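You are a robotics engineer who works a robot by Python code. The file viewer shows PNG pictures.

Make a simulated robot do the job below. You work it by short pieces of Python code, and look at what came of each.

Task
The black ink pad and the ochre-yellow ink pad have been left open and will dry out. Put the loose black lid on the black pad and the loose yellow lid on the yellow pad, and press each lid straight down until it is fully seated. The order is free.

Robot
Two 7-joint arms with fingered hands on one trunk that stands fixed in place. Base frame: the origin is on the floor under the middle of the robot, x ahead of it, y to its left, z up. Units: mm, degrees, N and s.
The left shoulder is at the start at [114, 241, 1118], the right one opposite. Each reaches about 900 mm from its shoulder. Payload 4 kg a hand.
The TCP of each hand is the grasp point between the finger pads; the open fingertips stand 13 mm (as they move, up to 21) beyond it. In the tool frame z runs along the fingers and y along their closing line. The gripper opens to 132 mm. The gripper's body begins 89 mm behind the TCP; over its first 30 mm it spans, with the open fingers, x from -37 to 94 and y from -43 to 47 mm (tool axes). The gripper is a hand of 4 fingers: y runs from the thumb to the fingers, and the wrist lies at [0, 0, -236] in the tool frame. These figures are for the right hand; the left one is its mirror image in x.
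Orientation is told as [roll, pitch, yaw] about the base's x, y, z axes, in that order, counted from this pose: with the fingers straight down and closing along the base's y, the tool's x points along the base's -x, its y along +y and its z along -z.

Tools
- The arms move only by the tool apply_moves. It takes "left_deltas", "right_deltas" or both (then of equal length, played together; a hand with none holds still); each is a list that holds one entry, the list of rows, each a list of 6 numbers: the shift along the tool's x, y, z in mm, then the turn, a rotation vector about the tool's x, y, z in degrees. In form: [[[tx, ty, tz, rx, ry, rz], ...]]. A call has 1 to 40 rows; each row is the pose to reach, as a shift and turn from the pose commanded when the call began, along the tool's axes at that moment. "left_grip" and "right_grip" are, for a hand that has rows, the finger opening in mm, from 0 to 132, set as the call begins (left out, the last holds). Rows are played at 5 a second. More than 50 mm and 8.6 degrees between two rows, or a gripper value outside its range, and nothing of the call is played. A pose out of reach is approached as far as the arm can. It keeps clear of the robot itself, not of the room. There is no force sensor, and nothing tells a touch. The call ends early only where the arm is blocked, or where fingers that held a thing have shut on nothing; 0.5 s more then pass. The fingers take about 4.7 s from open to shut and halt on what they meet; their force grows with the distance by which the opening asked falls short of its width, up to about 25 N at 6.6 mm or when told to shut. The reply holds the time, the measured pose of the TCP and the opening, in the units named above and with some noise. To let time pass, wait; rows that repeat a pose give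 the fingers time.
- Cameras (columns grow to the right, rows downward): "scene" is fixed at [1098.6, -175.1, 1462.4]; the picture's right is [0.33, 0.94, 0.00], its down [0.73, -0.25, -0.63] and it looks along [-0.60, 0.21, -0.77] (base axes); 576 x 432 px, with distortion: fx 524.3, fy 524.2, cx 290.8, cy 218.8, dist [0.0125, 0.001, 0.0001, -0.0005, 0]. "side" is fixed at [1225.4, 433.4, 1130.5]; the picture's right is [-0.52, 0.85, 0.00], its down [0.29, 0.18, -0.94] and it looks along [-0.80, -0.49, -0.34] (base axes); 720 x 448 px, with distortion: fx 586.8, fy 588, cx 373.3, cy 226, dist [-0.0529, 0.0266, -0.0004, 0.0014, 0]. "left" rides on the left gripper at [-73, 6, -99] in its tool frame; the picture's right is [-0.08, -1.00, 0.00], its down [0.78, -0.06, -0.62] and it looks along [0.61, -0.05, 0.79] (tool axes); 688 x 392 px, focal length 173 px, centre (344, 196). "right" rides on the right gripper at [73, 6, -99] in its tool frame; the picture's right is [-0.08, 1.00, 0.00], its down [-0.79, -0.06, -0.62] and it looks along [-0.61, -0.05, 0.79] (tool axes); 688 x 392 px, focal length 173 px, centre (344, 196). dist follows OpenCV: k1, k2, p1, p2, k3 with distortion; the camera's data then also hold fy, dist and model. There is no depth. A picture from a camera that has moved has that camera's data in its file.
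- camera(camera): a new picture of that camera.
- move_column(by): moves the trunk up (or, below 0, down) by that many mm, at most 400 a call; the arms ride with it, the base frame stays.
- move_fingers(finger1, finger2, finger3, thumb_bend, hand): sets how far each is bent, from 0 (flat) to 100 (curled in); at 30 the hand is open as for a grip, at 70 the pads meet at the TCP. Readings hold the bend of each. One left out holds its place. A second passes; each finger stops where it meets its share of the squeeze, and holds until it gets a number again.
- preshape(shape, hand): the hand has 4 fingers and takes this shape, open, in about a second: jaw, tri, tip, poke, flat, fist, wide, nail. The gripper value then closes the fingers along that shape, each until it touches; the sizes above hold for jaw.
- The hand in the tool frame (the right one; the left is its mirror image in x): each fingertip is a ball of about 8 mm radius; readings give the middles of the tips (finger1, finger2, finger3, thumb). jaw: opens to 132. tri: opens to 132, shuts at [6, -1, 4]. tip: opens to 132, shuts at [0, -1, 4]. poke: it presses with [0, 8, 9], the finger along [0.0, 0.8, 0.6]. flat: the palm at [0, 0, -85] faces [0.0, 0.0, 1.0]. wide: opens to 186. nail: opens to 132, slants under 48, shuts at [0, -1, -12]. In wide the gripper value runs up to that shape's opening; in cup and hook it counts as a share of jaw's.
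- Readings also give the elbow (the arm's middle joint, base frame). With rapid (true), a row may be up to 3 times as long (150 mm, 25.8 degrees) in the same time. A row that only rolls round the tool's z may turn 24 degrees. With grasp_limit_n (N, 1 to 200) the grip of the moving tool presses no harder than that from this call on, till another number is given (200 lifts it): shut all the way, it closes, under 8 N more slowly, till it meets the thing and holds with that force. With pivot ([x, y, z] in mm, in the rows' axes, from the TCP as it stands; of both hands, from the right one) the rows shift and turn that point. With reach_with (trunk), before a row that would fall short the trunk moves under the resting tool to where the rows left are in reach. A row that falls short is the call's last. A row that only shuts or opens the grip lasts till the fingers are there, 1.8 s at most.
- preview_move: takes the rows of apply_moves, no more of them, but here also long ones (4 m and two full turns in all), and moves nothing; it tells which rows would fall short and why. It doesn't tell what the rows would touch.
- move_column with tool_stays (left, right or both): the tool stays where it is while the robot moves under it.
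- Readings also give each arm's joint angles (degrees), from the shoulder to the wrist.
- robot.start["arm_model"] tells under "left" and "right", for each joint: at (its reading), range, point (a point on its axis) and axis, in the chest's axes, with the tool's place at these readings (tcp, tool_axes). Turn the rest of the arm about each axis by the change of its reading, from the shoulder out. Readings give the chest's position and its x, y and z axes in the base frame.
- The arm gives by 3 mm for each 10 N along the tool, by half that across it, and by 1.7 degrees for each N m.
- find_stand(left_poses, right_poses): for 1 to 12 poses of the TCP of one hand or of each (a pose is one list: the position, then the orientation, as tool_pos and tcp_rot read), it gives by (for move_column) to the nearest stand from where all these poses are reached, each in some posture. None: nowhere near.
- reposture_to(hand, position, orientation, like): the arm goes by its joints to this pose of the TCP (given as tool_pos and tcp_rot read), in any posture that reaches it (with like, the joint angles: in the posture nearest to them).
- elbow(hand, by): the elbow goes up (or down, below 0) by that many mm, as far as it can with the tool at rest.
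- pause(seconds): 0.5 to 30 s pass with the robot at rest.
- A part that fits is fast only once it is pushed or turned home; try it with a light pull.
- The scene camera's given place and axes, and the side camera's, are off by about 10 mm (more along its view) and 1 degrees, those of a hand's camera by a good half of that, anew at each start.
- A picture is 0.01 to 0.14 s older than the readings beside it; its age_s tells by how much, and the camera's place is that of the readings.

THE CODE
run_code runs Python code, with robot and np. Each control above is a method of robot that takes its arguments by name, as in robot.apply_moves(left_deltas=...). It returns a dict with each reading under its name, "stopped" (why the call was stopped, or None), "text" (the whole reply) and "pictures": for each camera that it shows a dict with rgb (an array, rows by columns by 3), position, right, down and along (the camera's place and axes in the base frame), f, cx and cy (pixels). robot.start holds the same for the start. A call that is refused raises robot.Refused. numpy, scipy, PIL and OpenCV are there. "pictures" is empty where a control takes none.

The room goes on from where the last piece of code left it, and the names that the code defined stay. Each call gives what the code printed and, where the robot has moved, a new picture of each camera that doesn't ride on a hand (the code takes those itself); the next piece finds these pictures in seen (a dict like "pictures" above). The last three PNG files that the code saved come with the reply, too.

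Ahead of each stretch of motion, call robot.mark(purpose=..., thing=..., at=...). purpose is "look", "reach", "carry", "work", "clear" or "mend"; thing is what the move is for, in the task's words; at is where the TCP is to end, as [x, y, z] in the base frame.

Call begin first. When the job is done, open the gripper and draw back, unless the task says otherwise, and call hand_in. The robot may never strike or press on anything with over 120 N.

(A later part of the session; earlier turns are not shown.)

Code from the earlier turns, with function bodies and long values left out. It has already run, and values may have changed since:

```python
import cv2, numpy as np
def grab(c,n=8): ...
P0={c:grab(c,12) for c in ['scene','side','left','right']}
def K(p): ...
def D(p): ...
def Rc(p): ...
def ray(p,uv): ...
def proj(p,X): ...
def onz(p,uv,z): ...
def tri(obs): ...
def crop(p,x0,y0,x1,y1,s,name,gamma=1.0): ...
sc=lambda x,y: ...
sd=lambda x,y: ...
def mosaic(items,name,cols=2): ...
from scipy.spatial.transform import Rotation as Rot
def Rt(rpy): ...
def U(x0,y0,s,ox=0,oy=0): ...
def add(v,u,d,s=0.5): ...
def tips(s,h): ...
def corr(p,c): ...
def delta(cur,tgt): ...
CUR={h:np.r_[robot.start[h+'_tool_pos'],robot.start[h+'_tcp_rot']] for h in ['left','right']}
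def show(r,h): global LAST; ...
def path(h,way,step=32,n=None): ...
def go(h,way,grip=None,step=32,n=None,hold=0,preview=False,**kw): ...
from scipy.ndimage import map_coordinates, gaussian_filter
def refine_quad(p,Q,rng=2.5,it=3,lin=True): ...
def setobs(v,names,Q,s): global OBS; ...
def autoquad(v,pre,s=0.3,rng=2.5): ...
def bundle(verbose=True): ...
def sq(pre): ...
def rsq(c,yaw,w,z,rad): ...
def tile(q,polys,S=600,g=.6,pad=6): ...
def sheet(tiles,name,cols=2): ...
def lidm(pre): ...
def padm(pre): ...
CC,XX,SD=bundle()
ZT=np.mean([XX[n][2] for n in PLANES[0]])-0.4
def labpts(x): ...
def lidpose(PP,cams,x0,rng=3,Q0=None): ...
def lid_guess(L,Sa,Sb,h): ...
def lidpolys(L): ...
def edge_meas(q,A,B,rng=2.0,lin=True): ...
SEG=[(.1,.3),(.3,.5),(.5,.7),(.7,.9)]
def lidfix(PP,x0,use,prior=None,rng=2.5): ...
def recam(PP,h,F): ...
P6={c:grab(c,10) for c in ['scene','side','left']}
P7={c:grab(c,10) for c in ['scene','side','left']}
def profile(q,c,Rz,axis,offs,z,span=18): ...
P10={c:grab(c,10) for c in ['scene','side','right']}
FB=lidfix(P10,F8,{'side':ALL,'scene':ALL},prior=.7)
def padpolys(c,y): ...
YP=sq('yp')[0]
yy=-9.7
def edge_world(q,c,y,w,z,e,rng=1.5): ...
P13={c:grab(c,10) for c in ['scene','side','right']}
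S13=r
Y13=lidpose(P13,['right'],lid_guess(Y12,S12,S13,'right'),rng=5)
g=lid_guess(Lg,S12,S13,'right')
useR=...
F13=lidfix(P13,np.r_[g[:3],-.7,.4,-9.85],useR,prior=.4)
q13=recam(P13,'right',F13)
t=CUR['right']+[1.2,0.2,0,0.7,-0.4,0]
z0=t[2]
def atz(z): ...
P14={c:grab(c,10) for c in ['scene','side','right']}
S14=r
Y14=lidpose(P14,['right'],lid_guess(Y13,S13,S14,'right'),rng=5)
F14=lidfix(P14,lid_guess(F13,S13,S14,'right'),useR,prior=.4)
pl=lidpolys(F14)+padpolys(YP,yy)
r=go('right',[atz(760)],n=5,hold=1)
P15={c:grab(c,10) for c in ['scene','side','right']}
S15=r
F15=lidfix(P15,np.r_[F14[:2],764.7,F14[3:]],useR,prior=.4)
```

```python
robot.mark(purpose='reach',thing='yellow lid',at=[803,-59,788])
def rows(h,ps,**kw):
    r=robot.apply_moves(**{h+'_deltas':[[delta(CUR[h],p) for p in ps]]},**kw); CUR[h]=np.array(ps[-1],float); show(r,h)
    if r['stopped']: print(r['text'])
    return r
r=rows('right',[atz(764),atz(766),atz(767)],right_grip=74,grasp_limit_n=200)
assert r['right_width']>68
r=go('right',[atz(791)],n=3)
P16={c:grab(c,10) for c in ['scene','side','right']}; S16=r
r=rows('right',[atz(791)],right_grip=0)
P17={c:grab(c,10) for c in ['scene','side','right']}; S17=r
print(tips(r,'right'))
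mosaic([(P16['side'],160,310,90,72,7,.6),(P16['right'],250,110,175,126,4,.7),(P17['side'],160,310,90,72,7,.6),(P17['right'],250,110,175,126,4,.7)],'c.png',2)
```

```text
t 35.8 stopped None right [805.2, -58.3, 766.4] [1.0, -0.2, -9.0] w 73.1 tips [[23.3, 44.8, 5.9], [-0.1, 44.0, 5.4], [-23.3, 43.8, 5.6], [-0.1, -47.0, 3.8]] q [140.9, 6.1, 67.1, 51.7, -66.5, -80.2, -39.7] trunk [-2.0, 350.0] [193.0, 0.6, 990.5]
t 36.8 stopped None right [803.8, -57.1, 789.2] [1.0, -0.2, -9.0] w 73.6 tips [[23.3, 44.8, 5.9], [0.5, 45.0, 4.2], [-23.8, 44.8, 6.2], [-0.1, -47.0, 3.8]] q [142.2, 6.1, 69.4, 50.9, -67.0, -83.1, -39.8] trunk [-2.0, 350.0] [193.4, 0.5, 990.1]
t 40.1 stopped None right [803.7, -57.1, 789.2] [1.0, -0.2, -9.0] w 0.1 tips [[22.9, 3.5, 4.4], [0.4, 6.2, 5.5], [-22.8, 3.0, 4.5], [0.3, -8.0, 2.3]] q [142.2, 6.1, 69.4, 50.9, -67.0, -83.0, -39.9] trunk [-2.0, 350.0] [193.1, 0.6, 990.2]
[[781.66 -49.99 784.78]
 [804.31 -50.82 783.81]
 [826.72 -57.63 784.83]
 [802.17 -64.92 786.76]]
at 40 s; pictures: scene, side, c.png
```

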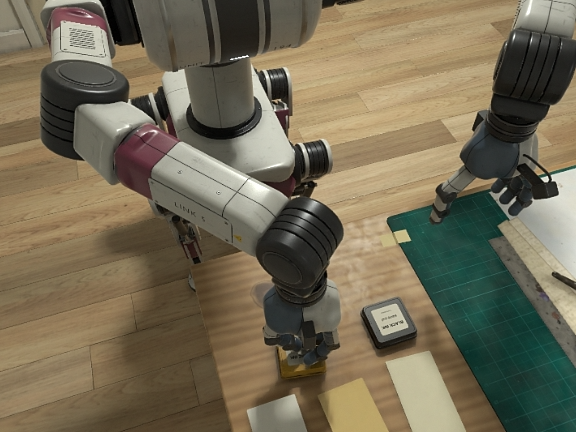

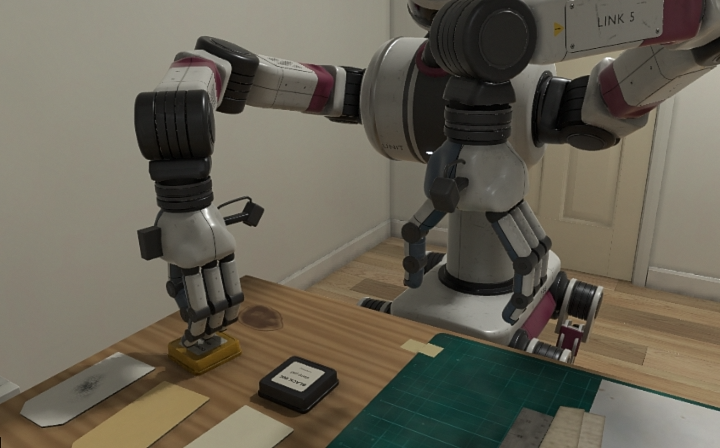

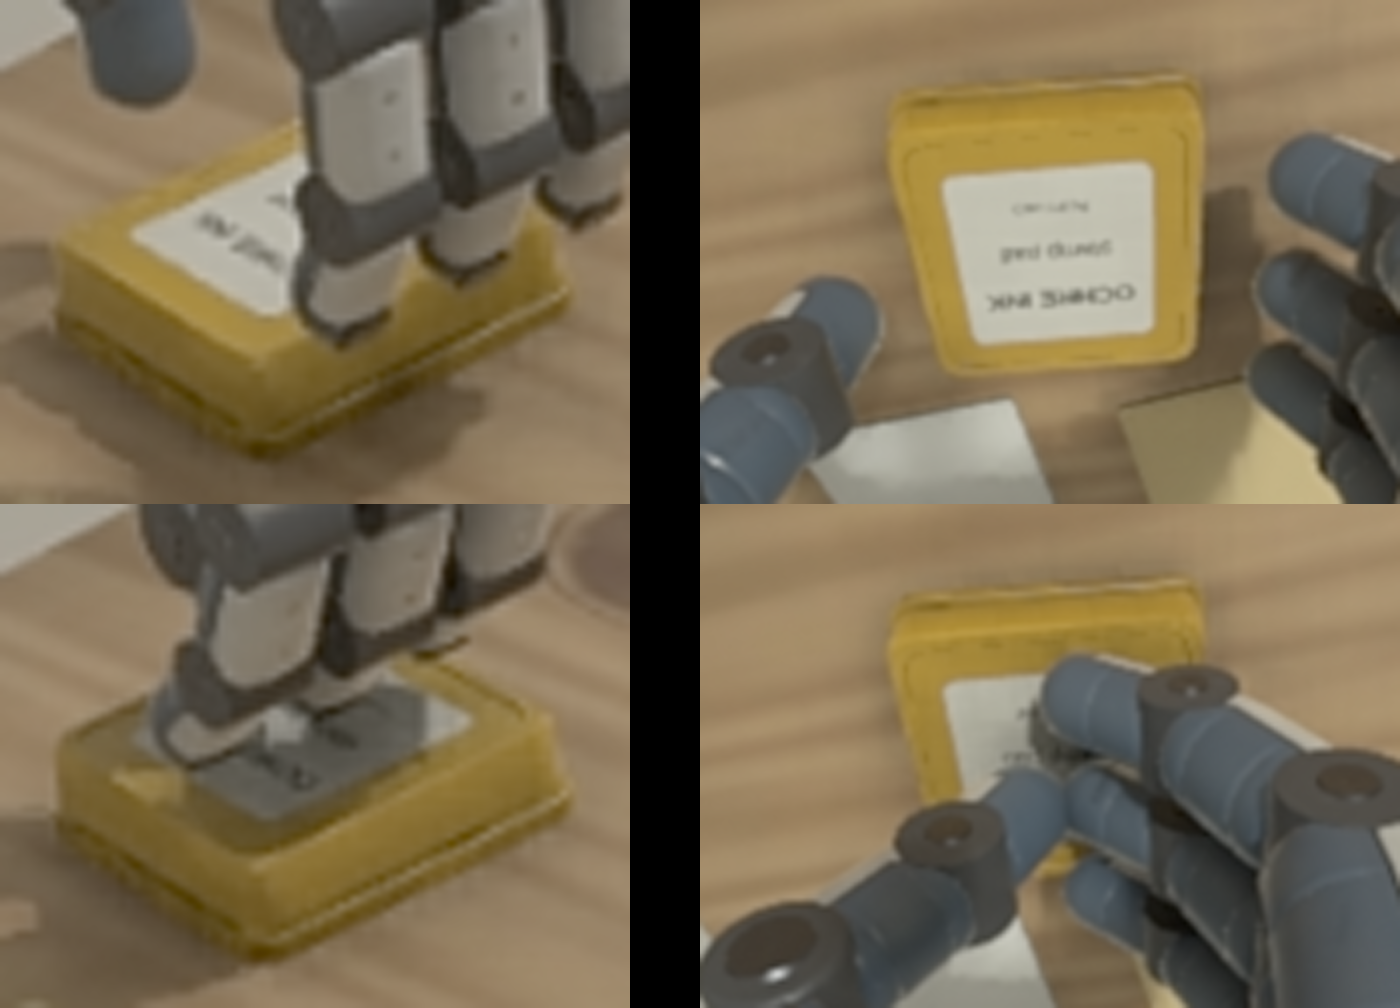

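```python
robot.mark(purpose='work',thing='yellow lid',at=[803,-61,780])
t[0]-=1.0; t[1]-=3.3
r=go('right',[atz(786),atz(770)],n=7,hold=1)
P18={c:grab(c,10) for c in ['scene','side','right']}; S18=r
print(tips(r,'right'))
mosaic([(P17['side'],160,320,90,62,11,.6),(P18['side'],160,320,90,62,11,.6)],'b.png',1)
mosaic([(P17['right'],270,110,130,70,8,.7),(P18['right'],270,110,130,70,8,.7)],'c.png',1)
```

```text
t 42.0 stopped None right [803.2, -63.2, 779.7] [1.6, -0.5, -9.1] w 0.1 tips [[24.1, -9.6, -0.5], [-0.3, 7.8, 4.5], [-22.9, -9.0, -1.5], [0.8, -2.5, 1.5]] q [141.6, 7.2, 68.7, 52.5, -67.1, -81.3, -39.5] trunk [-2.0, 350.0] [191.9, 0.4, 991.8]
[[777.88 -68.88 779.72]
 [804.79 -55.43 775.42]
 [824.37 -75.74 781.15]
 [802.04 -65.5  778.12]]
at 42 s; pictures: scene, side, b.png, c.png
```

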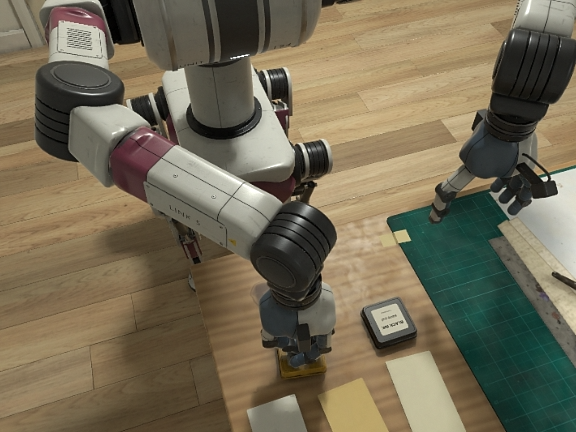

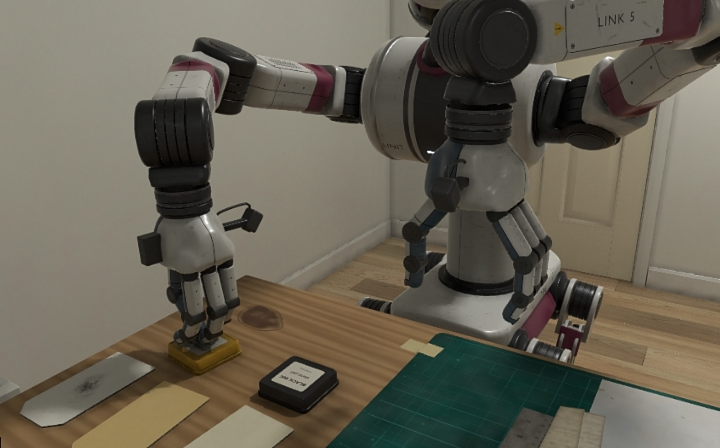

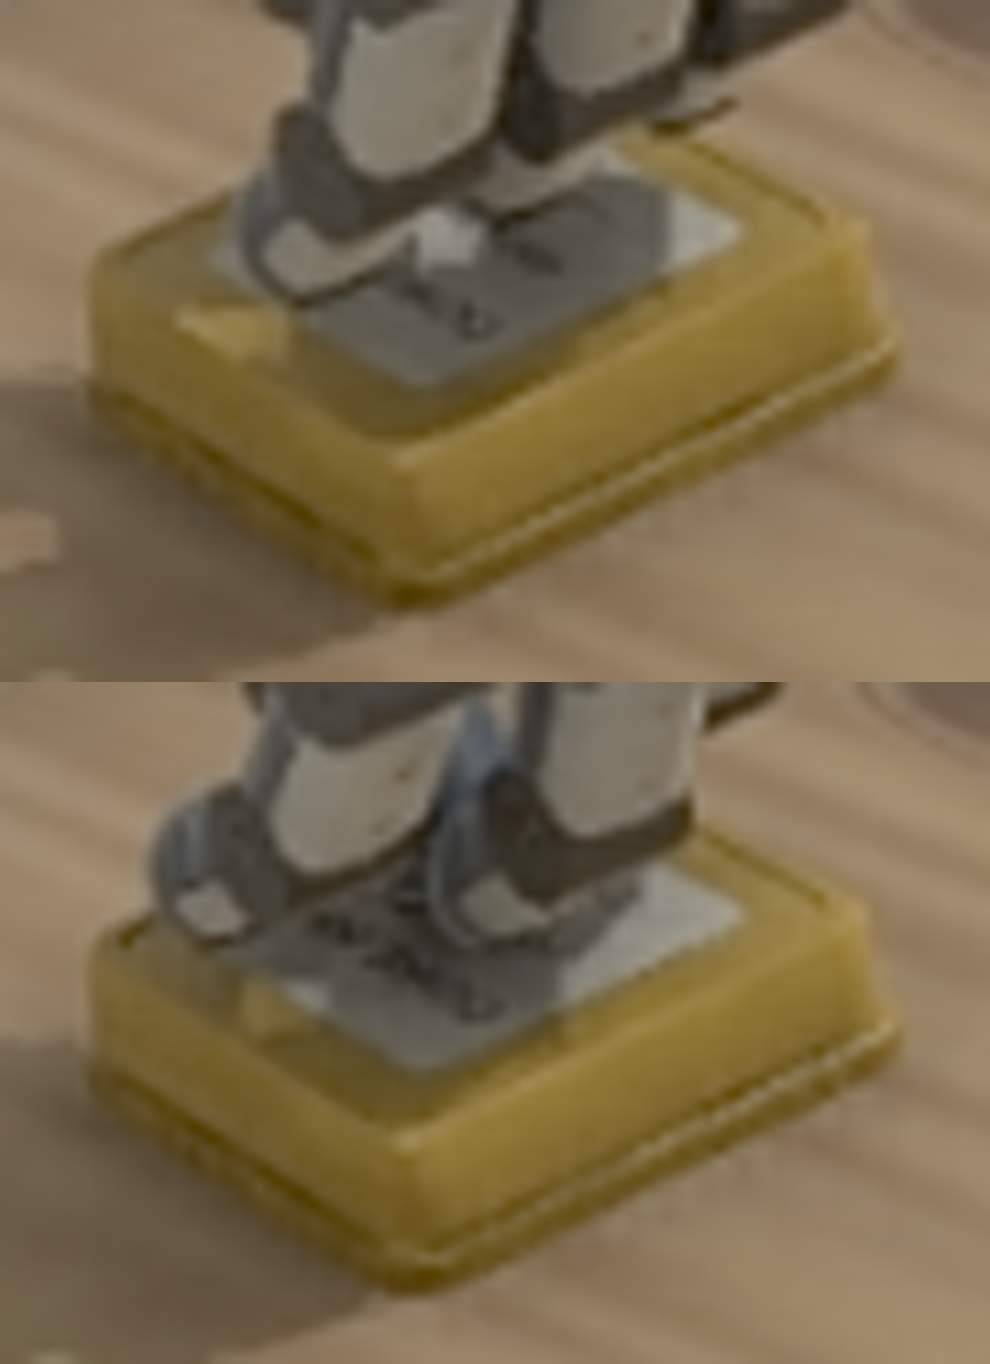

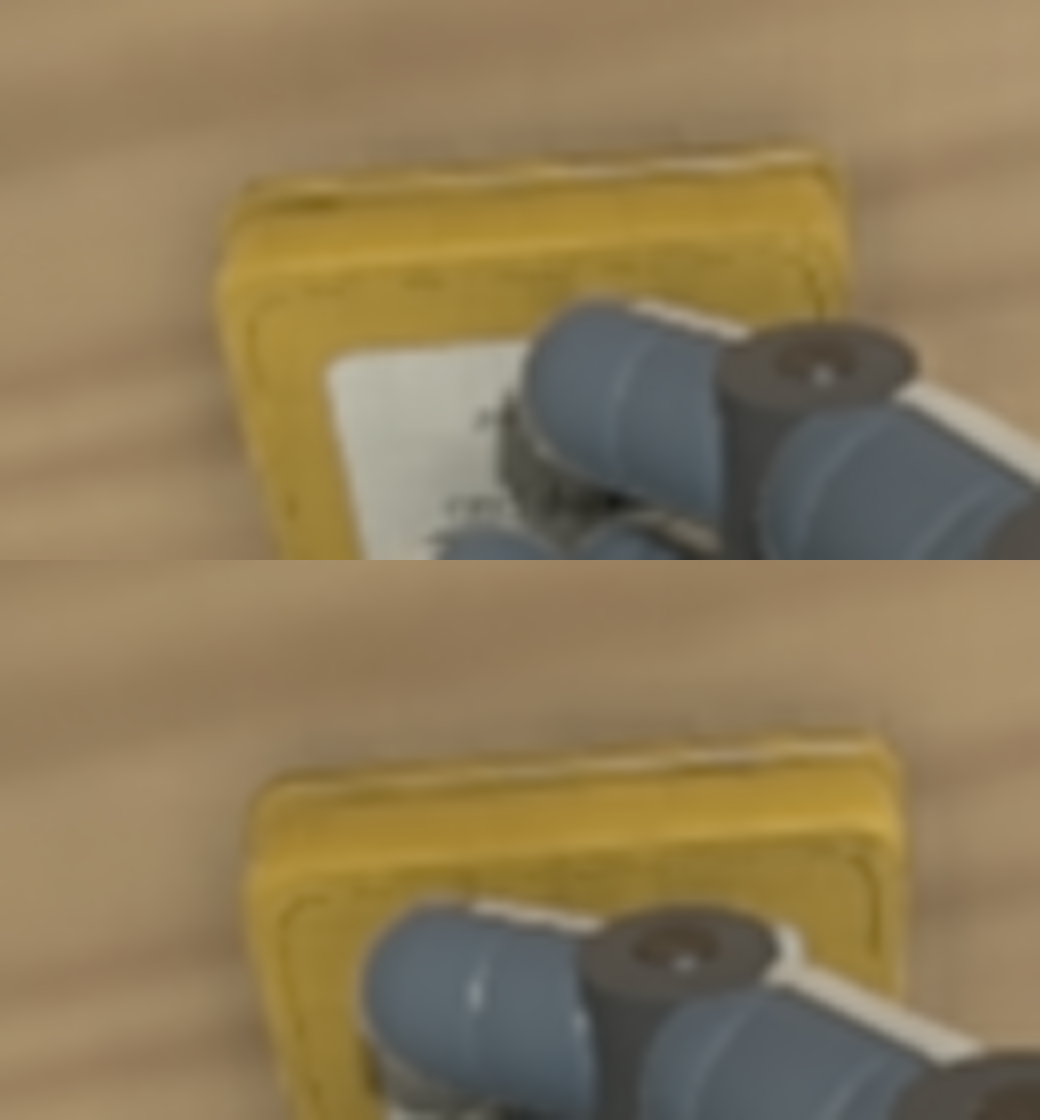

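```python
def vprof(q,c,yaw,axis,w,zs,lo=-18,hi=18):
    Rz=Rot.from_euler('z',yaw,degrees=True).as_matrix(); out=[]
    for z in zs:
        tt=np.linspace(lo,hi,80); P_=np.zeros((80,3)); P_[:,axis]=w; P_[:,1-axis]=tt
        uv=proj(q,P_@Rz.T+[c[0],c[1],z]); out.append([map_coordinates(q['avg'][...,k],[uv[:,1],uv[:,0]],order=1).mean() for k in range(3)])
    return np.array(out)
zs=np.arange(744,778,.1)
import matplotlib
try:
    matplotlib.use('Agg'); import matplotlib.pyplot as plt
    fig,ax=plt.subplots(2,2,figsize=(14,10))
    for j,axis in enumerate([1,0]):
        for nm,PP in [('14',P14),('16',P16),('17',P17),('18',P18)]:
            if axis==1 and nm in('14','16'): continue
            p=vprof(corr(PP['side'],CC['side']),[802.7,-58.8],-9.4,axis,31.2,zs); ax[0,j].plot(zs,p[:,0],label=nm+'R'); ax[0,j].plot(zs,p[:,2],'--',label=nm+'B')
        for nm,PP in [('6',P6),('7',P7),('18',P18)]:
            if axis==1 and nm!='18': continue
            p=vprof(corr(PP['side'],CC['side']),FB,0.1,axis,31.2,zs); ax[1,j].plot(zs,p[:,1],label=nm)
    for a in ax.ravel(): a.legend(); a.grid(); a.set_xticks(range(744,778,2))
    plt.tight_layout(); plt.savefig('a.png')
except Exception as e: print(e)
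```

```text
Traceback (most recent call last):
  File "code34", line 9, in <module>
    import matplotlib
ModuleNotFoundError: No module named 'matplotlib'
at 42 s; pictures: none, as the robot has not moved
```

```python
def plot(curves,W=700,H=450):
    im=np.full((H,W,3),255,np.uint8); cols=[(255,0,0),(0,150,0),(0,0,255),(0,0,0),(200,0,200)]
    X=lambda z:(z-zs[0])/(zs[-1]-zs[0])*W
    for z in range(744,778,2): cv2.line(im,(int(X(z)),0),(int(X(z)),H),(220,220,220)); cv2.putText(im,str(z-700),(int(X(z))-8,H-4),0,.4,(0,0,0))
    lo=min(c.min() for _,c in curves);hi=max(c.max() for _,c in curves)
    for i,(n,c) in enumerate(curves):
        cv2.polylines(im,[np.stack([X(zs),H-20-(c-lo)/(hi-lo)*(H-40)],1).astype(np.int32)],False,cols[i],1,cv2.LINE_AA); cv2.putText(im,n,(10,20+18*i),0,.5,cols[i])
    return im
T=[]
for axis,sets in [(1,[('17',P17),('18',P18),('open',P10)]),(0,[('17',P17),('18',P18),('14',P14)])]:
    T.append(plot([('Y%d '%axis+nm,vprof(corr(PP['side'],CC['side']),[802.7,-58.8],-9.4,axis,31.2,zs)[:,0]) for nm,PP in sets]))
for axis,sets in [(1,[('18',P18),('open',P0)]),(0,[('6',P6),('7',P7),('18',P18)])]:
    T.append(plot([('B%d '%axis+nm,np.minimum(vprof(corr(PP['side'],CC['side']),FB,0.1,axis,31.2,zs)[:,1],70)) for nm,PP in sets]))
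sheet(T,'a.png')
for nm,PP in [('14',P14),('15',P15),('16',P16),('17',P17),('18',P18)]:
    q=corr(PP['side'],CC['side']); q=dict(q); a=q['avg']; q['avg']=np.repeat((255*a[...,2]/(a[...,0]+1))[...,None],3,2)
    Pt=labpts(F15); o=[]
    for e,k in [(0,3),(1,0),(1,1),(1,2),(1,3),(2,0),(2,1)]:
        A,B=Pt[e],Pt[(e+1)%4]; lo,hi=SEG[k]; m,nn,d=edge_meas(q,A+lo*(B-A),A+hi*(B-A),2,lin=False); o.append(d/nn[1])
    Qf=np.array([[-1,-1,0],[-1,1,0],[1,1,0],[1,-1,0]])*33.1@Rot.from_euler('z',-9.5,degrees=True).as_matrix().T+[YP[0],YP[1],ZT]
    o2=[]
    for e in (1,2):
        A,B=Qf[e],Qf[(e+1)%4]; m,nn,d=edge_meas(q,A+.15*(B-A),A+.85*(B-A),2,lin=False); o2.append(d/nn[1])
    print(nm,np.array(o),np.array(o2))
```

```text
14 [ 0.22  0.39  0.6   2.19 -2.18  0.29  0.25] [-1.89  0.96]
15 [-1.91  1.21 -1.05 -2.18  0.56  0.55  0.44] [2.08 0.76]
16 [ 0.66 -1.3  -0.02 -2.18 -0.61  0.68  0.72] [0.58 1.06]
17 [ 0.31  0.01 -0.26 -0.26 -0.21  0.65  0.67] [0.51 1.05]
18 [0.39 0.16 0.08 0.05 0.11 0.7  0.69] [0.61 0.9 ]
at 42 s; pictures: a.png
```

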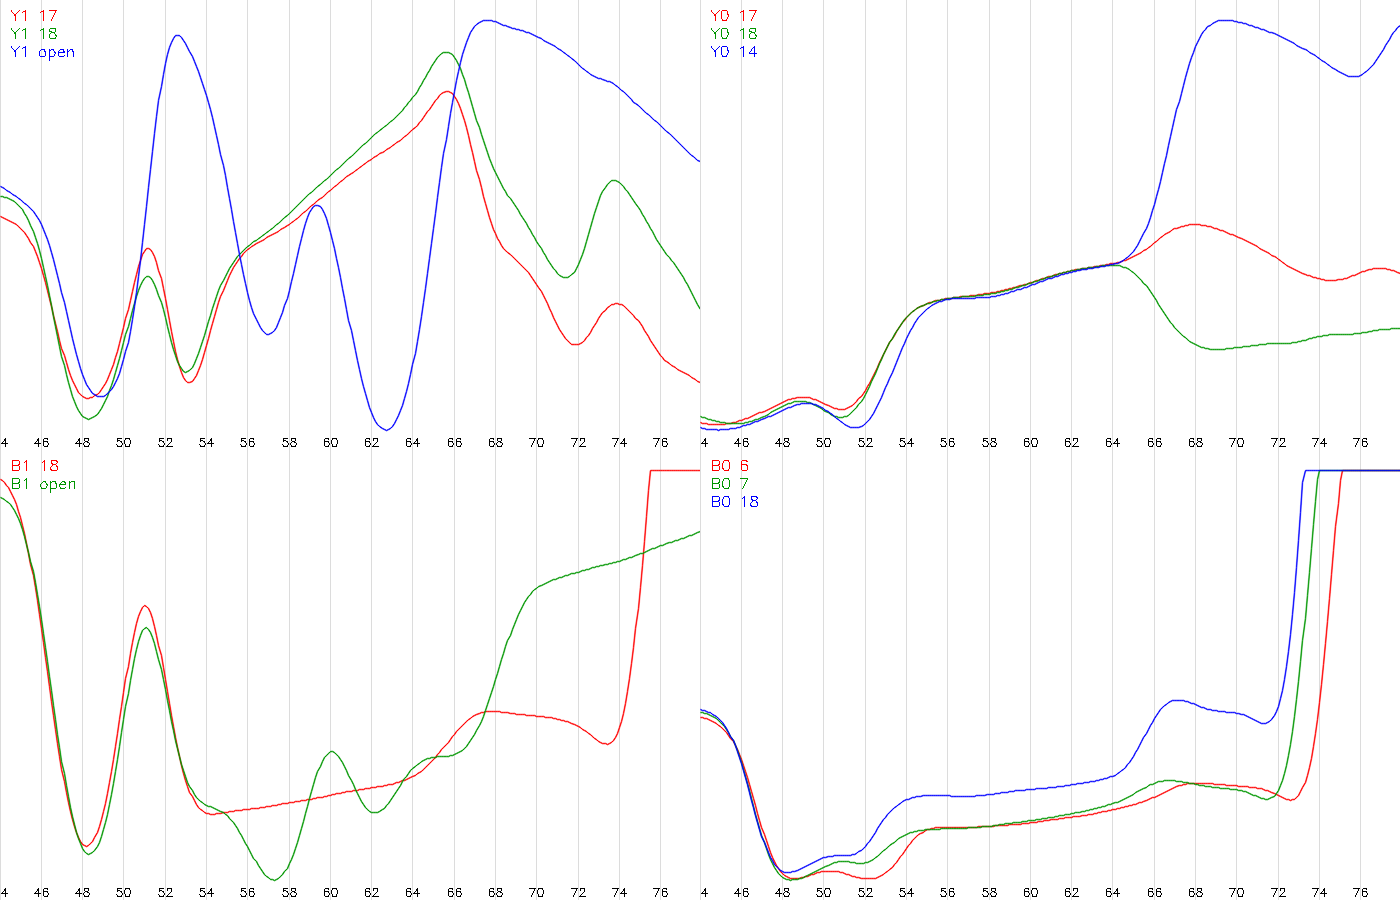

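```python
u=U(250,110,4,700,0); Y16=lidpose(P16,['right'],F15,Q0={'right':[u(940,177),u(1153,160),u(1154,332),u(975,345)]})
F16=lidfix(P16,np.r_[F15[:3],0,0,-9.3],{'side':[(2,1),(2,2),(2,3),(3,0),(3,1),(3,2)],'scene':[(1,2),(1,3),(2,0),(2,1),(2,2),(2,3),(3,0),(3,1),(3,2),(3,3)]},prior=.4)
q16=recam(P16,'right',F16)
pl=lidpolys(F16)+padpolys(F16,F16[5])[:2]
sheet([tile(q,[(a,b if k else None) for a,b in pl],700,pad=6,g=.8) for k in (0,1) for q in [q16,corr(P16['scene'],CC['scene'])]],'a.png',2)
sheet([tile(q,[(a,b if k else None) for a,b in p_],700,pad=6,g=.6) for k in (0,1) for q,p_ in [(corr(P18['side'],CC['side']),pl),(corr(P18['side'],CC['side']),lidpolys(FB)+padpolys(FB,FB[5])[:2])]],'b.png',2)
```

```text
['right'] lid [804.43 -60.2  766.25  -0.81   0.18  -9.38] rms 0.05
fixed cams lid [803.2  -58.97 765.7   -0.09   0.12  -9.15] res [ 0.1 -0.   0.1 -0.   0.1  0.  -0.2 -0.  -0.2  0.1  0.  -0.1 -0.1 -0.1
  0.  -0. ]
cam shift [ 0.77 -1.46 -0.46 -0.02 -0.05 -0.  ]
at 42 s; pictures: a.png, b.png
```

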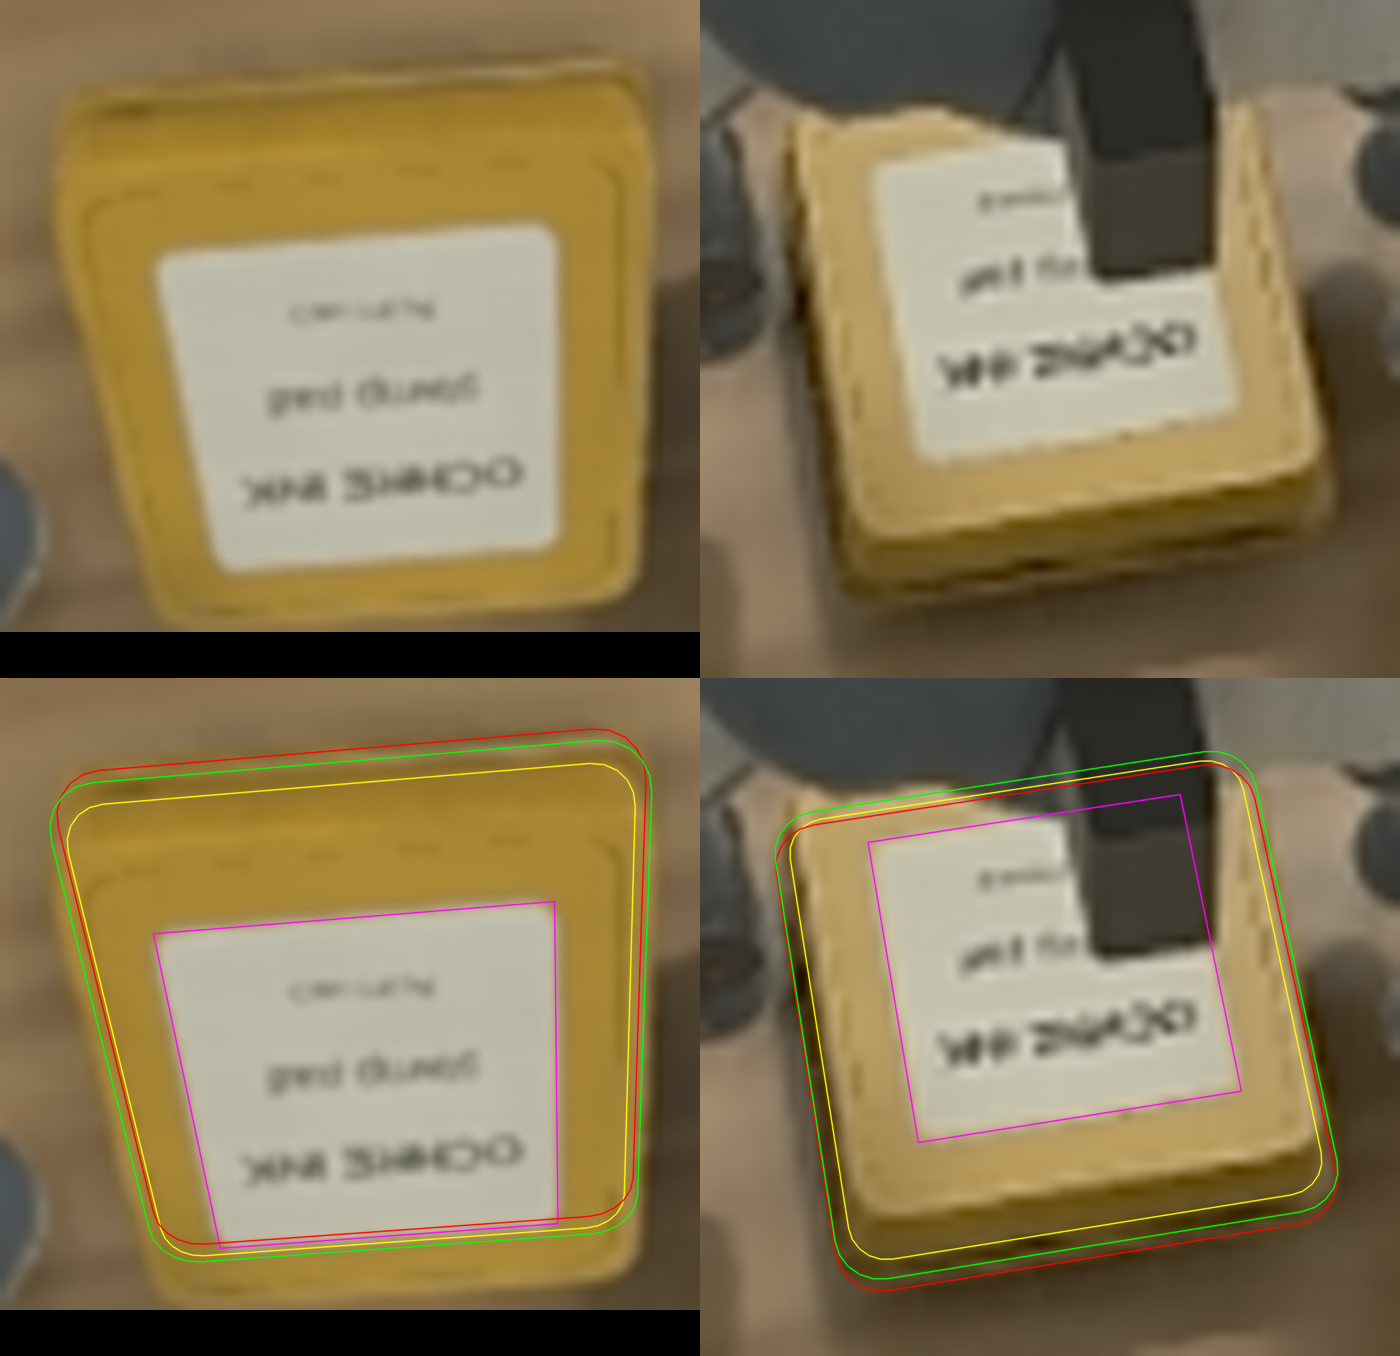

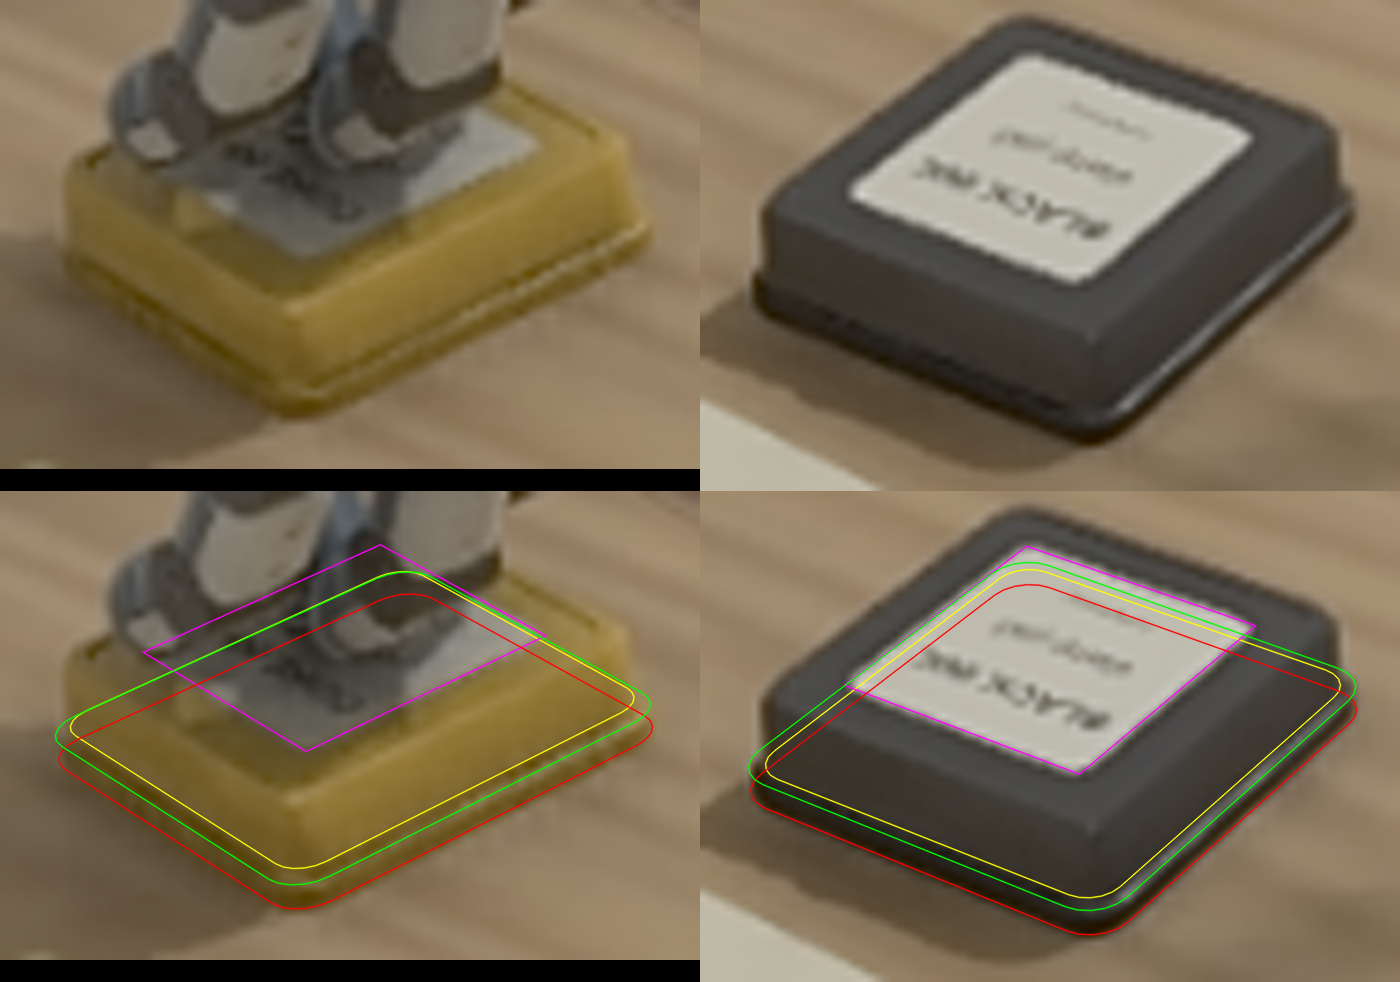

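```python
r=go('right',[atz(762.5)],n=4,hold=1)
P19={c:grab(c,10) for c in ['scene','side','right']}; S19=r
print(tips(r,'right'))
mosaic([(P18['side'],160,320,90,62,11,.6),(P19['side'],160,320,90,62,11,.6)],'b.png',1)
T=[]
for axis in (1,0):
    T.append(plot([('Y%d '%axis+nm,vprof(corr(PP['side'],CC['side']),[802.7,-58.8],-9.4,axis,31.2,zs)[:,0]) for nm,PP in [('17',P17),('18',P18),('19',P19)]]))
sheet(T,'a.png')
```

```text
t 43.1 stopped None right [803.2, -63.0, 779.4] [1.8, -0.7, -9.2] w 0.1 tips [[24.1, -9.6, -0.5], [-0.3, 7.8, 4.5], [-22.9, -9.0, -1.5], [0.8, -2.5, 1.5]] q [141.5, 7.2, 68.6, 52.5, -67.1, -80.9, -39.5] trunk [-2.0, 350.0] [190.9, 1.2, 990.9]
[[777.87 -68.63 779.3 ]
 [804.82 -55.22 775.15]
 [824.34 -75.58 780.9 ]
 [802.04 -65.3  777.81]]
at 43 s; pictures: scene, side, b.png, a.png
```

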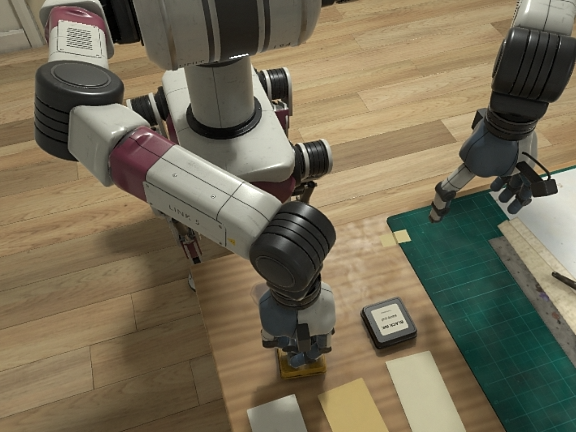

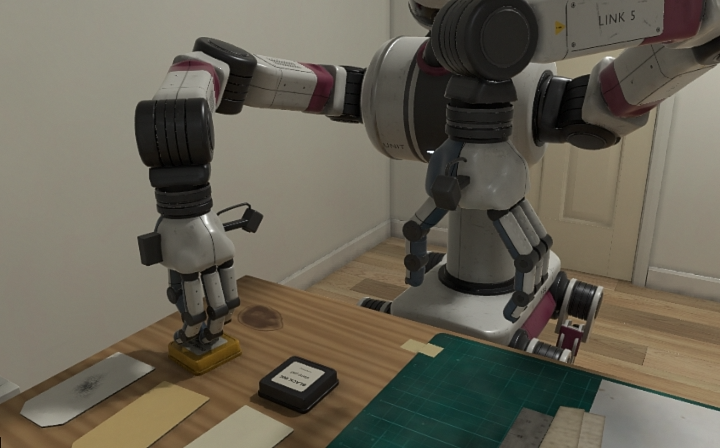

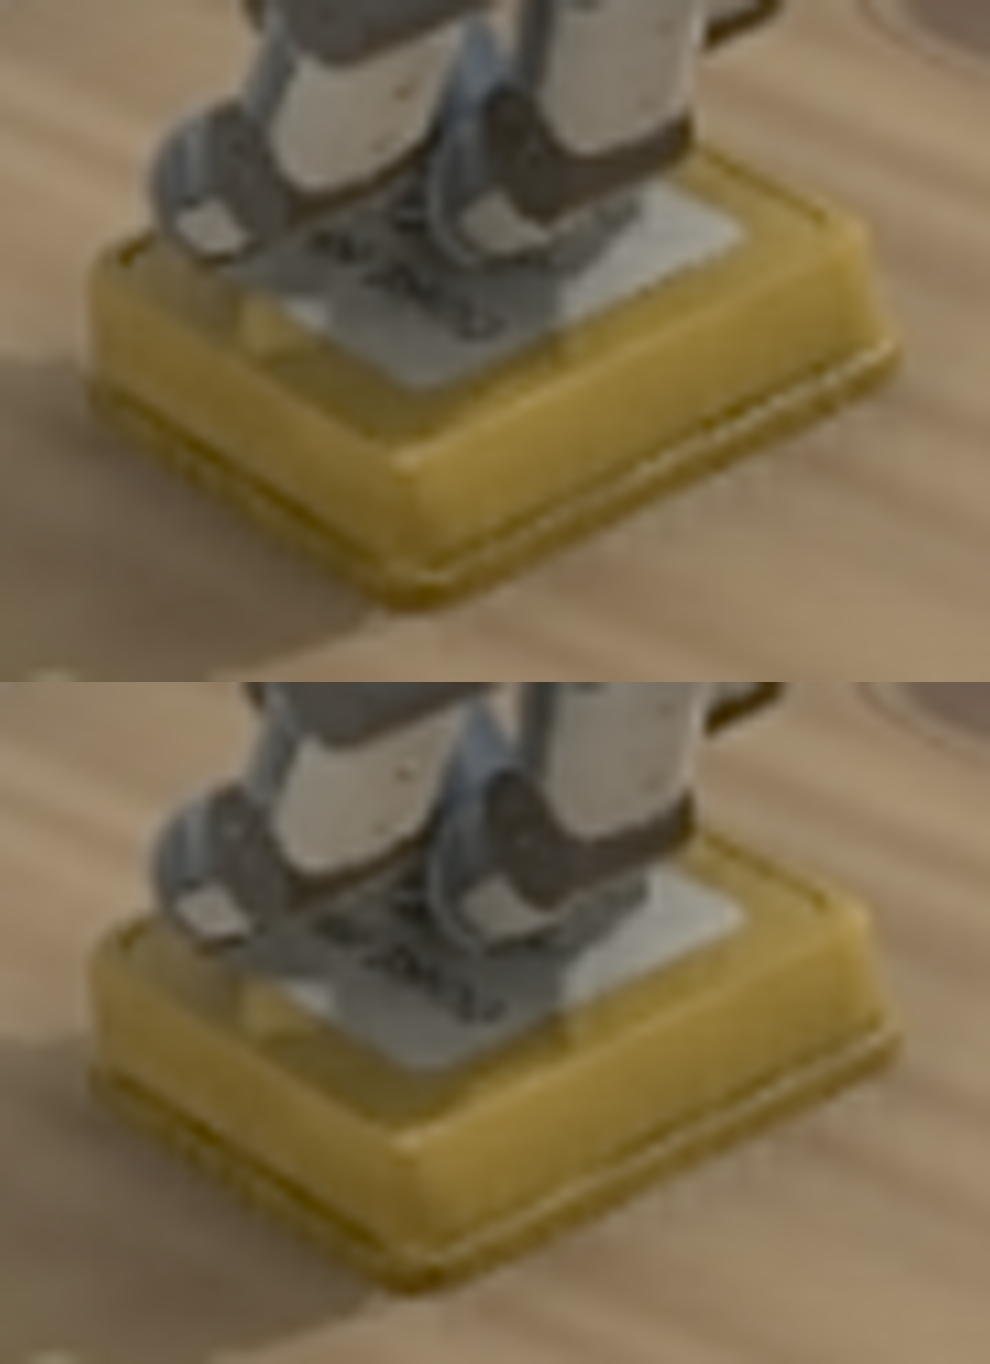

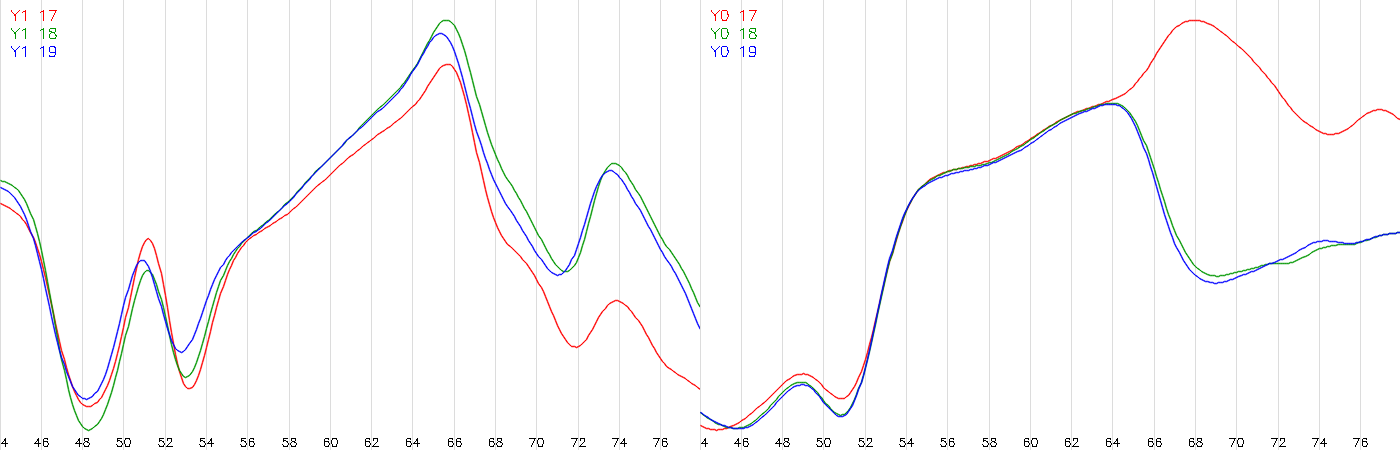

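```python
robot.mark(purpose='reach',thing='yellow lid',at=[803,-59,768])
tp=atz(783); t[0]+=0.7; t[1]+=2.6
r=go('right',[tp,atz(791)],n=4)
r=rows('right',[atz(791)],right_grip=78)
P20={c:grab(c,12) for c in ['scene','side','right']}; S20=r
use2={'side':[(2,1),(2,2),(2,3),(3,0),(3,1),(3,2)],'scene':[(0,0),(1,2),(1,3),(2,0),(2,1),(2,2),(2,3),(3,0),(3,1),(3,2),(3,3)]}
Y20=lidpose(P20,['right'],Y16,rng=6)
F20=lidfix(P20,F16,use2,prior=.4)
print(tips(r,'right'))
mosaic([(P20['side'],160,310,90,72,7,.6),(P20['right'],250,110,175,126,4,.7)],'c.png',2)
```

```text
t 45.1 stopped None right [802.9, -59.0, 788.2] [1.1, -0.3, -9.0] w 0.1 tips [[22.4, 1.2, 3.8], [0.1, 7.9, 6.5], [-22.9, 2.1, 3.7], [0.1, -6.6, 2.0]] q [142.8, 6.4, 68.1, 52.0, -66.0, -82.2, -39.6] trunk [-2.0, 350.0] [192.5, 0.1, 990.6]
t 46.9 stopped None right [801.6, -59.0, 788.1] [1.1, -0.2, -9.0] w 77.8 tips [[23.6, 47.3, 5.4], [0.5, 46.7, 4.8], [-22.8, 47.2, 6.5], [0.4, -48.3, 4.5]] q [142.8, 6.4, 68.1, 51.9, -66.0, -82.3, -39.6] trunk [-2.0, 350.0] [192.5, 0.1, 990.6]
['right'] lid [804.46 -54.08 768.57  -1.     0.53  -9.68] rms 0.12
fixed cams lid [802.67 -55.09 765.7   -0.16   0.31  -9.3 ] res [ 0.   0.   0.1  0.   0.   0.   0.  -0.1 -0.1 -0.  -0.1 -0.1  0.2  0.
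  0.  -0.2 -0.2]
[[ 785.72   -8.5   783.53]
 [ 808.44  -12.72  784.2 ]
 [ 831.54  -15.84  782.59]
 [ 793.68 -106.55  782.67]]
at 47 s; pictures: scene, side, c.png
```

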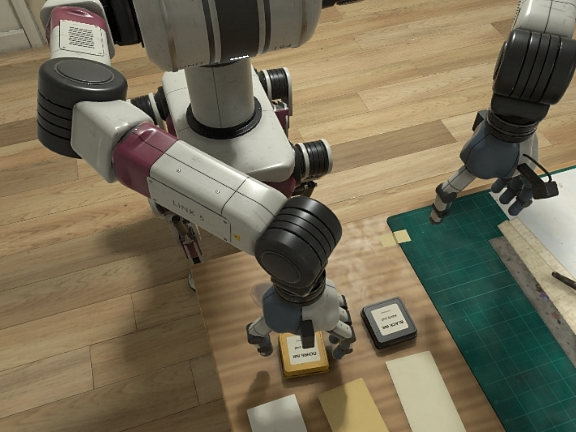

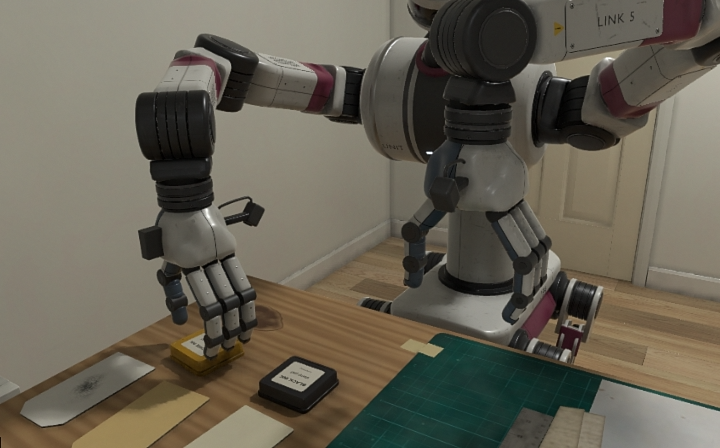

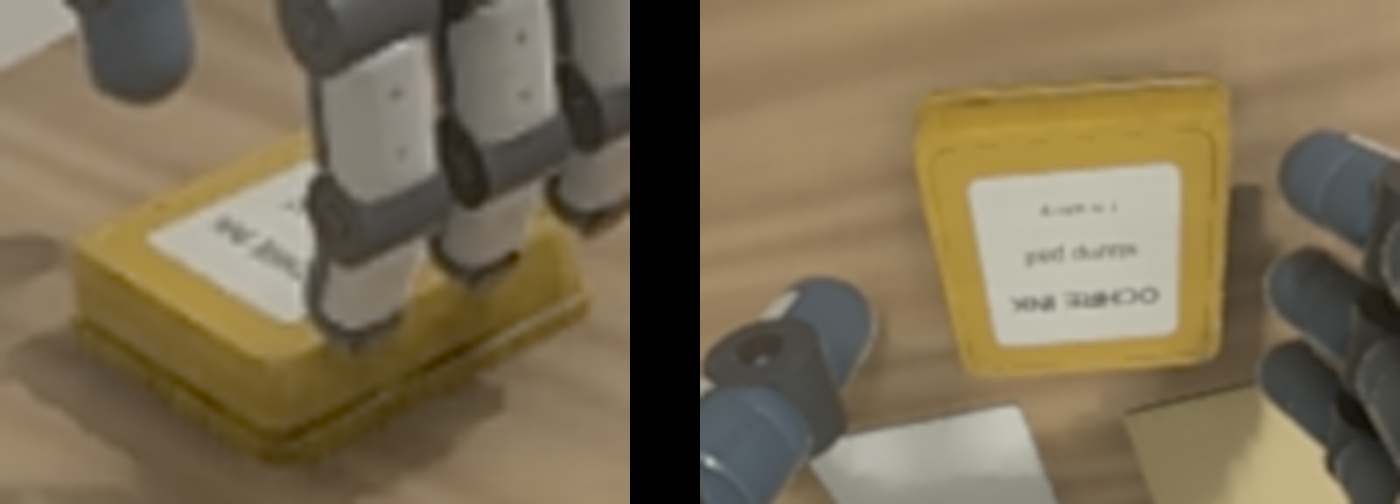

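```python
t[0]=803.9; t[1]=-55.4
robot.mark(purpose='reach',thing='yellow lid',at=[803,-55,767])
r=go('right',[atz(783),atz(769.5)],n=4)
r=rows('right',[atz(769.5)],right_grip=0,grasp_limit_n=22)
P21={c:grab(c,10) for c in ['scene','side','right']}; S21=r
robot.mark(purpose='work',thing='yellow lid',at=[803,-55,772])
r=go('right',[atz(775)],n=3)
P22={c:grab(c,10) for c in ['scene','side','right']}; S22=r
mosaic([(P21['side'],160,310,90,72,7,.6),(P21['right'],250,100,175,126,4,.7),(P22['side'],160,310,90,72,7,.6),(P22['right'],250,100,175,126,4,.7)],'c.png',2)
F21=lidfix(P21,F20,useR,prior=.4)
F22=lidfix(P22,F21+[0,0,4,0,0,0],useR,prior=.4)
```

```text
t 48.3 stopped None right [804.0, -54.0, 767.4] [1.1, -0.2, -9.0] w 77.8 tips [[23.6, 47.3, 5.4], [0.5, 46.7, 4.8], [-22.8, 47.2, 6.5], [0.4, -48.3, 4.5]] q [141.2, 5.6, 67.1, 51.5, -66.2, -80.4, -39.5] trunk [-2.0, 350.0] [192.5, 0.2, 990.6]
t 50.0 stopped None right [804.0, -53.9, 767.3] [1.1, -0.2, -9.0] w 56.7 tips [[22.8, 35.6, 4.7], [0.1, 35.6, 4.9], [-22.9, 36.3, 5.2], [0.3, -39.0, 2.8]] q [141.2, 5.6, 67.1, 51.5, -66.2, -80.4, -39.5] trunk [-2.0, 350.0] [192.6, 0.1, 990.6]
t 50.9 stopped None right [802.6, -54.8, 773.9] [1.1, -0.2, -9.0] w 57.0 tips [[22.8, 35.6, 4.7], [0.1, 35.6, 4.9], [-22.9, 36.3, 5.2], [0.3, -39.0, 2.8]] q [141.6, 5.6, 67.2, 51.4, -65.9, -80.8, -39.6] trunk [-2.0, 350.0] [192.5, 0.1, 990.6]
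fixed cams lid [802.82 -54.2  766.05  -0.19   0.47  -9.17] res [ 0.   0.   0.1  0.1 -0.   0.1  0.  -0.1 -0.2 -0.2  0.1  0.  -0.1  0.
  0.  -0.2]
fixed cams lid [802.76 -54.48 771.16  -0.27   0.56  -9.28] res [-0.  -0.   0.1  0.  -0.   0.1  0.  -0.1 -0.   0.1 -0.2 -0.1 -0.1 -0.
  0.  -0.1]
at 51 s; pictures: scene, side, c.png
```

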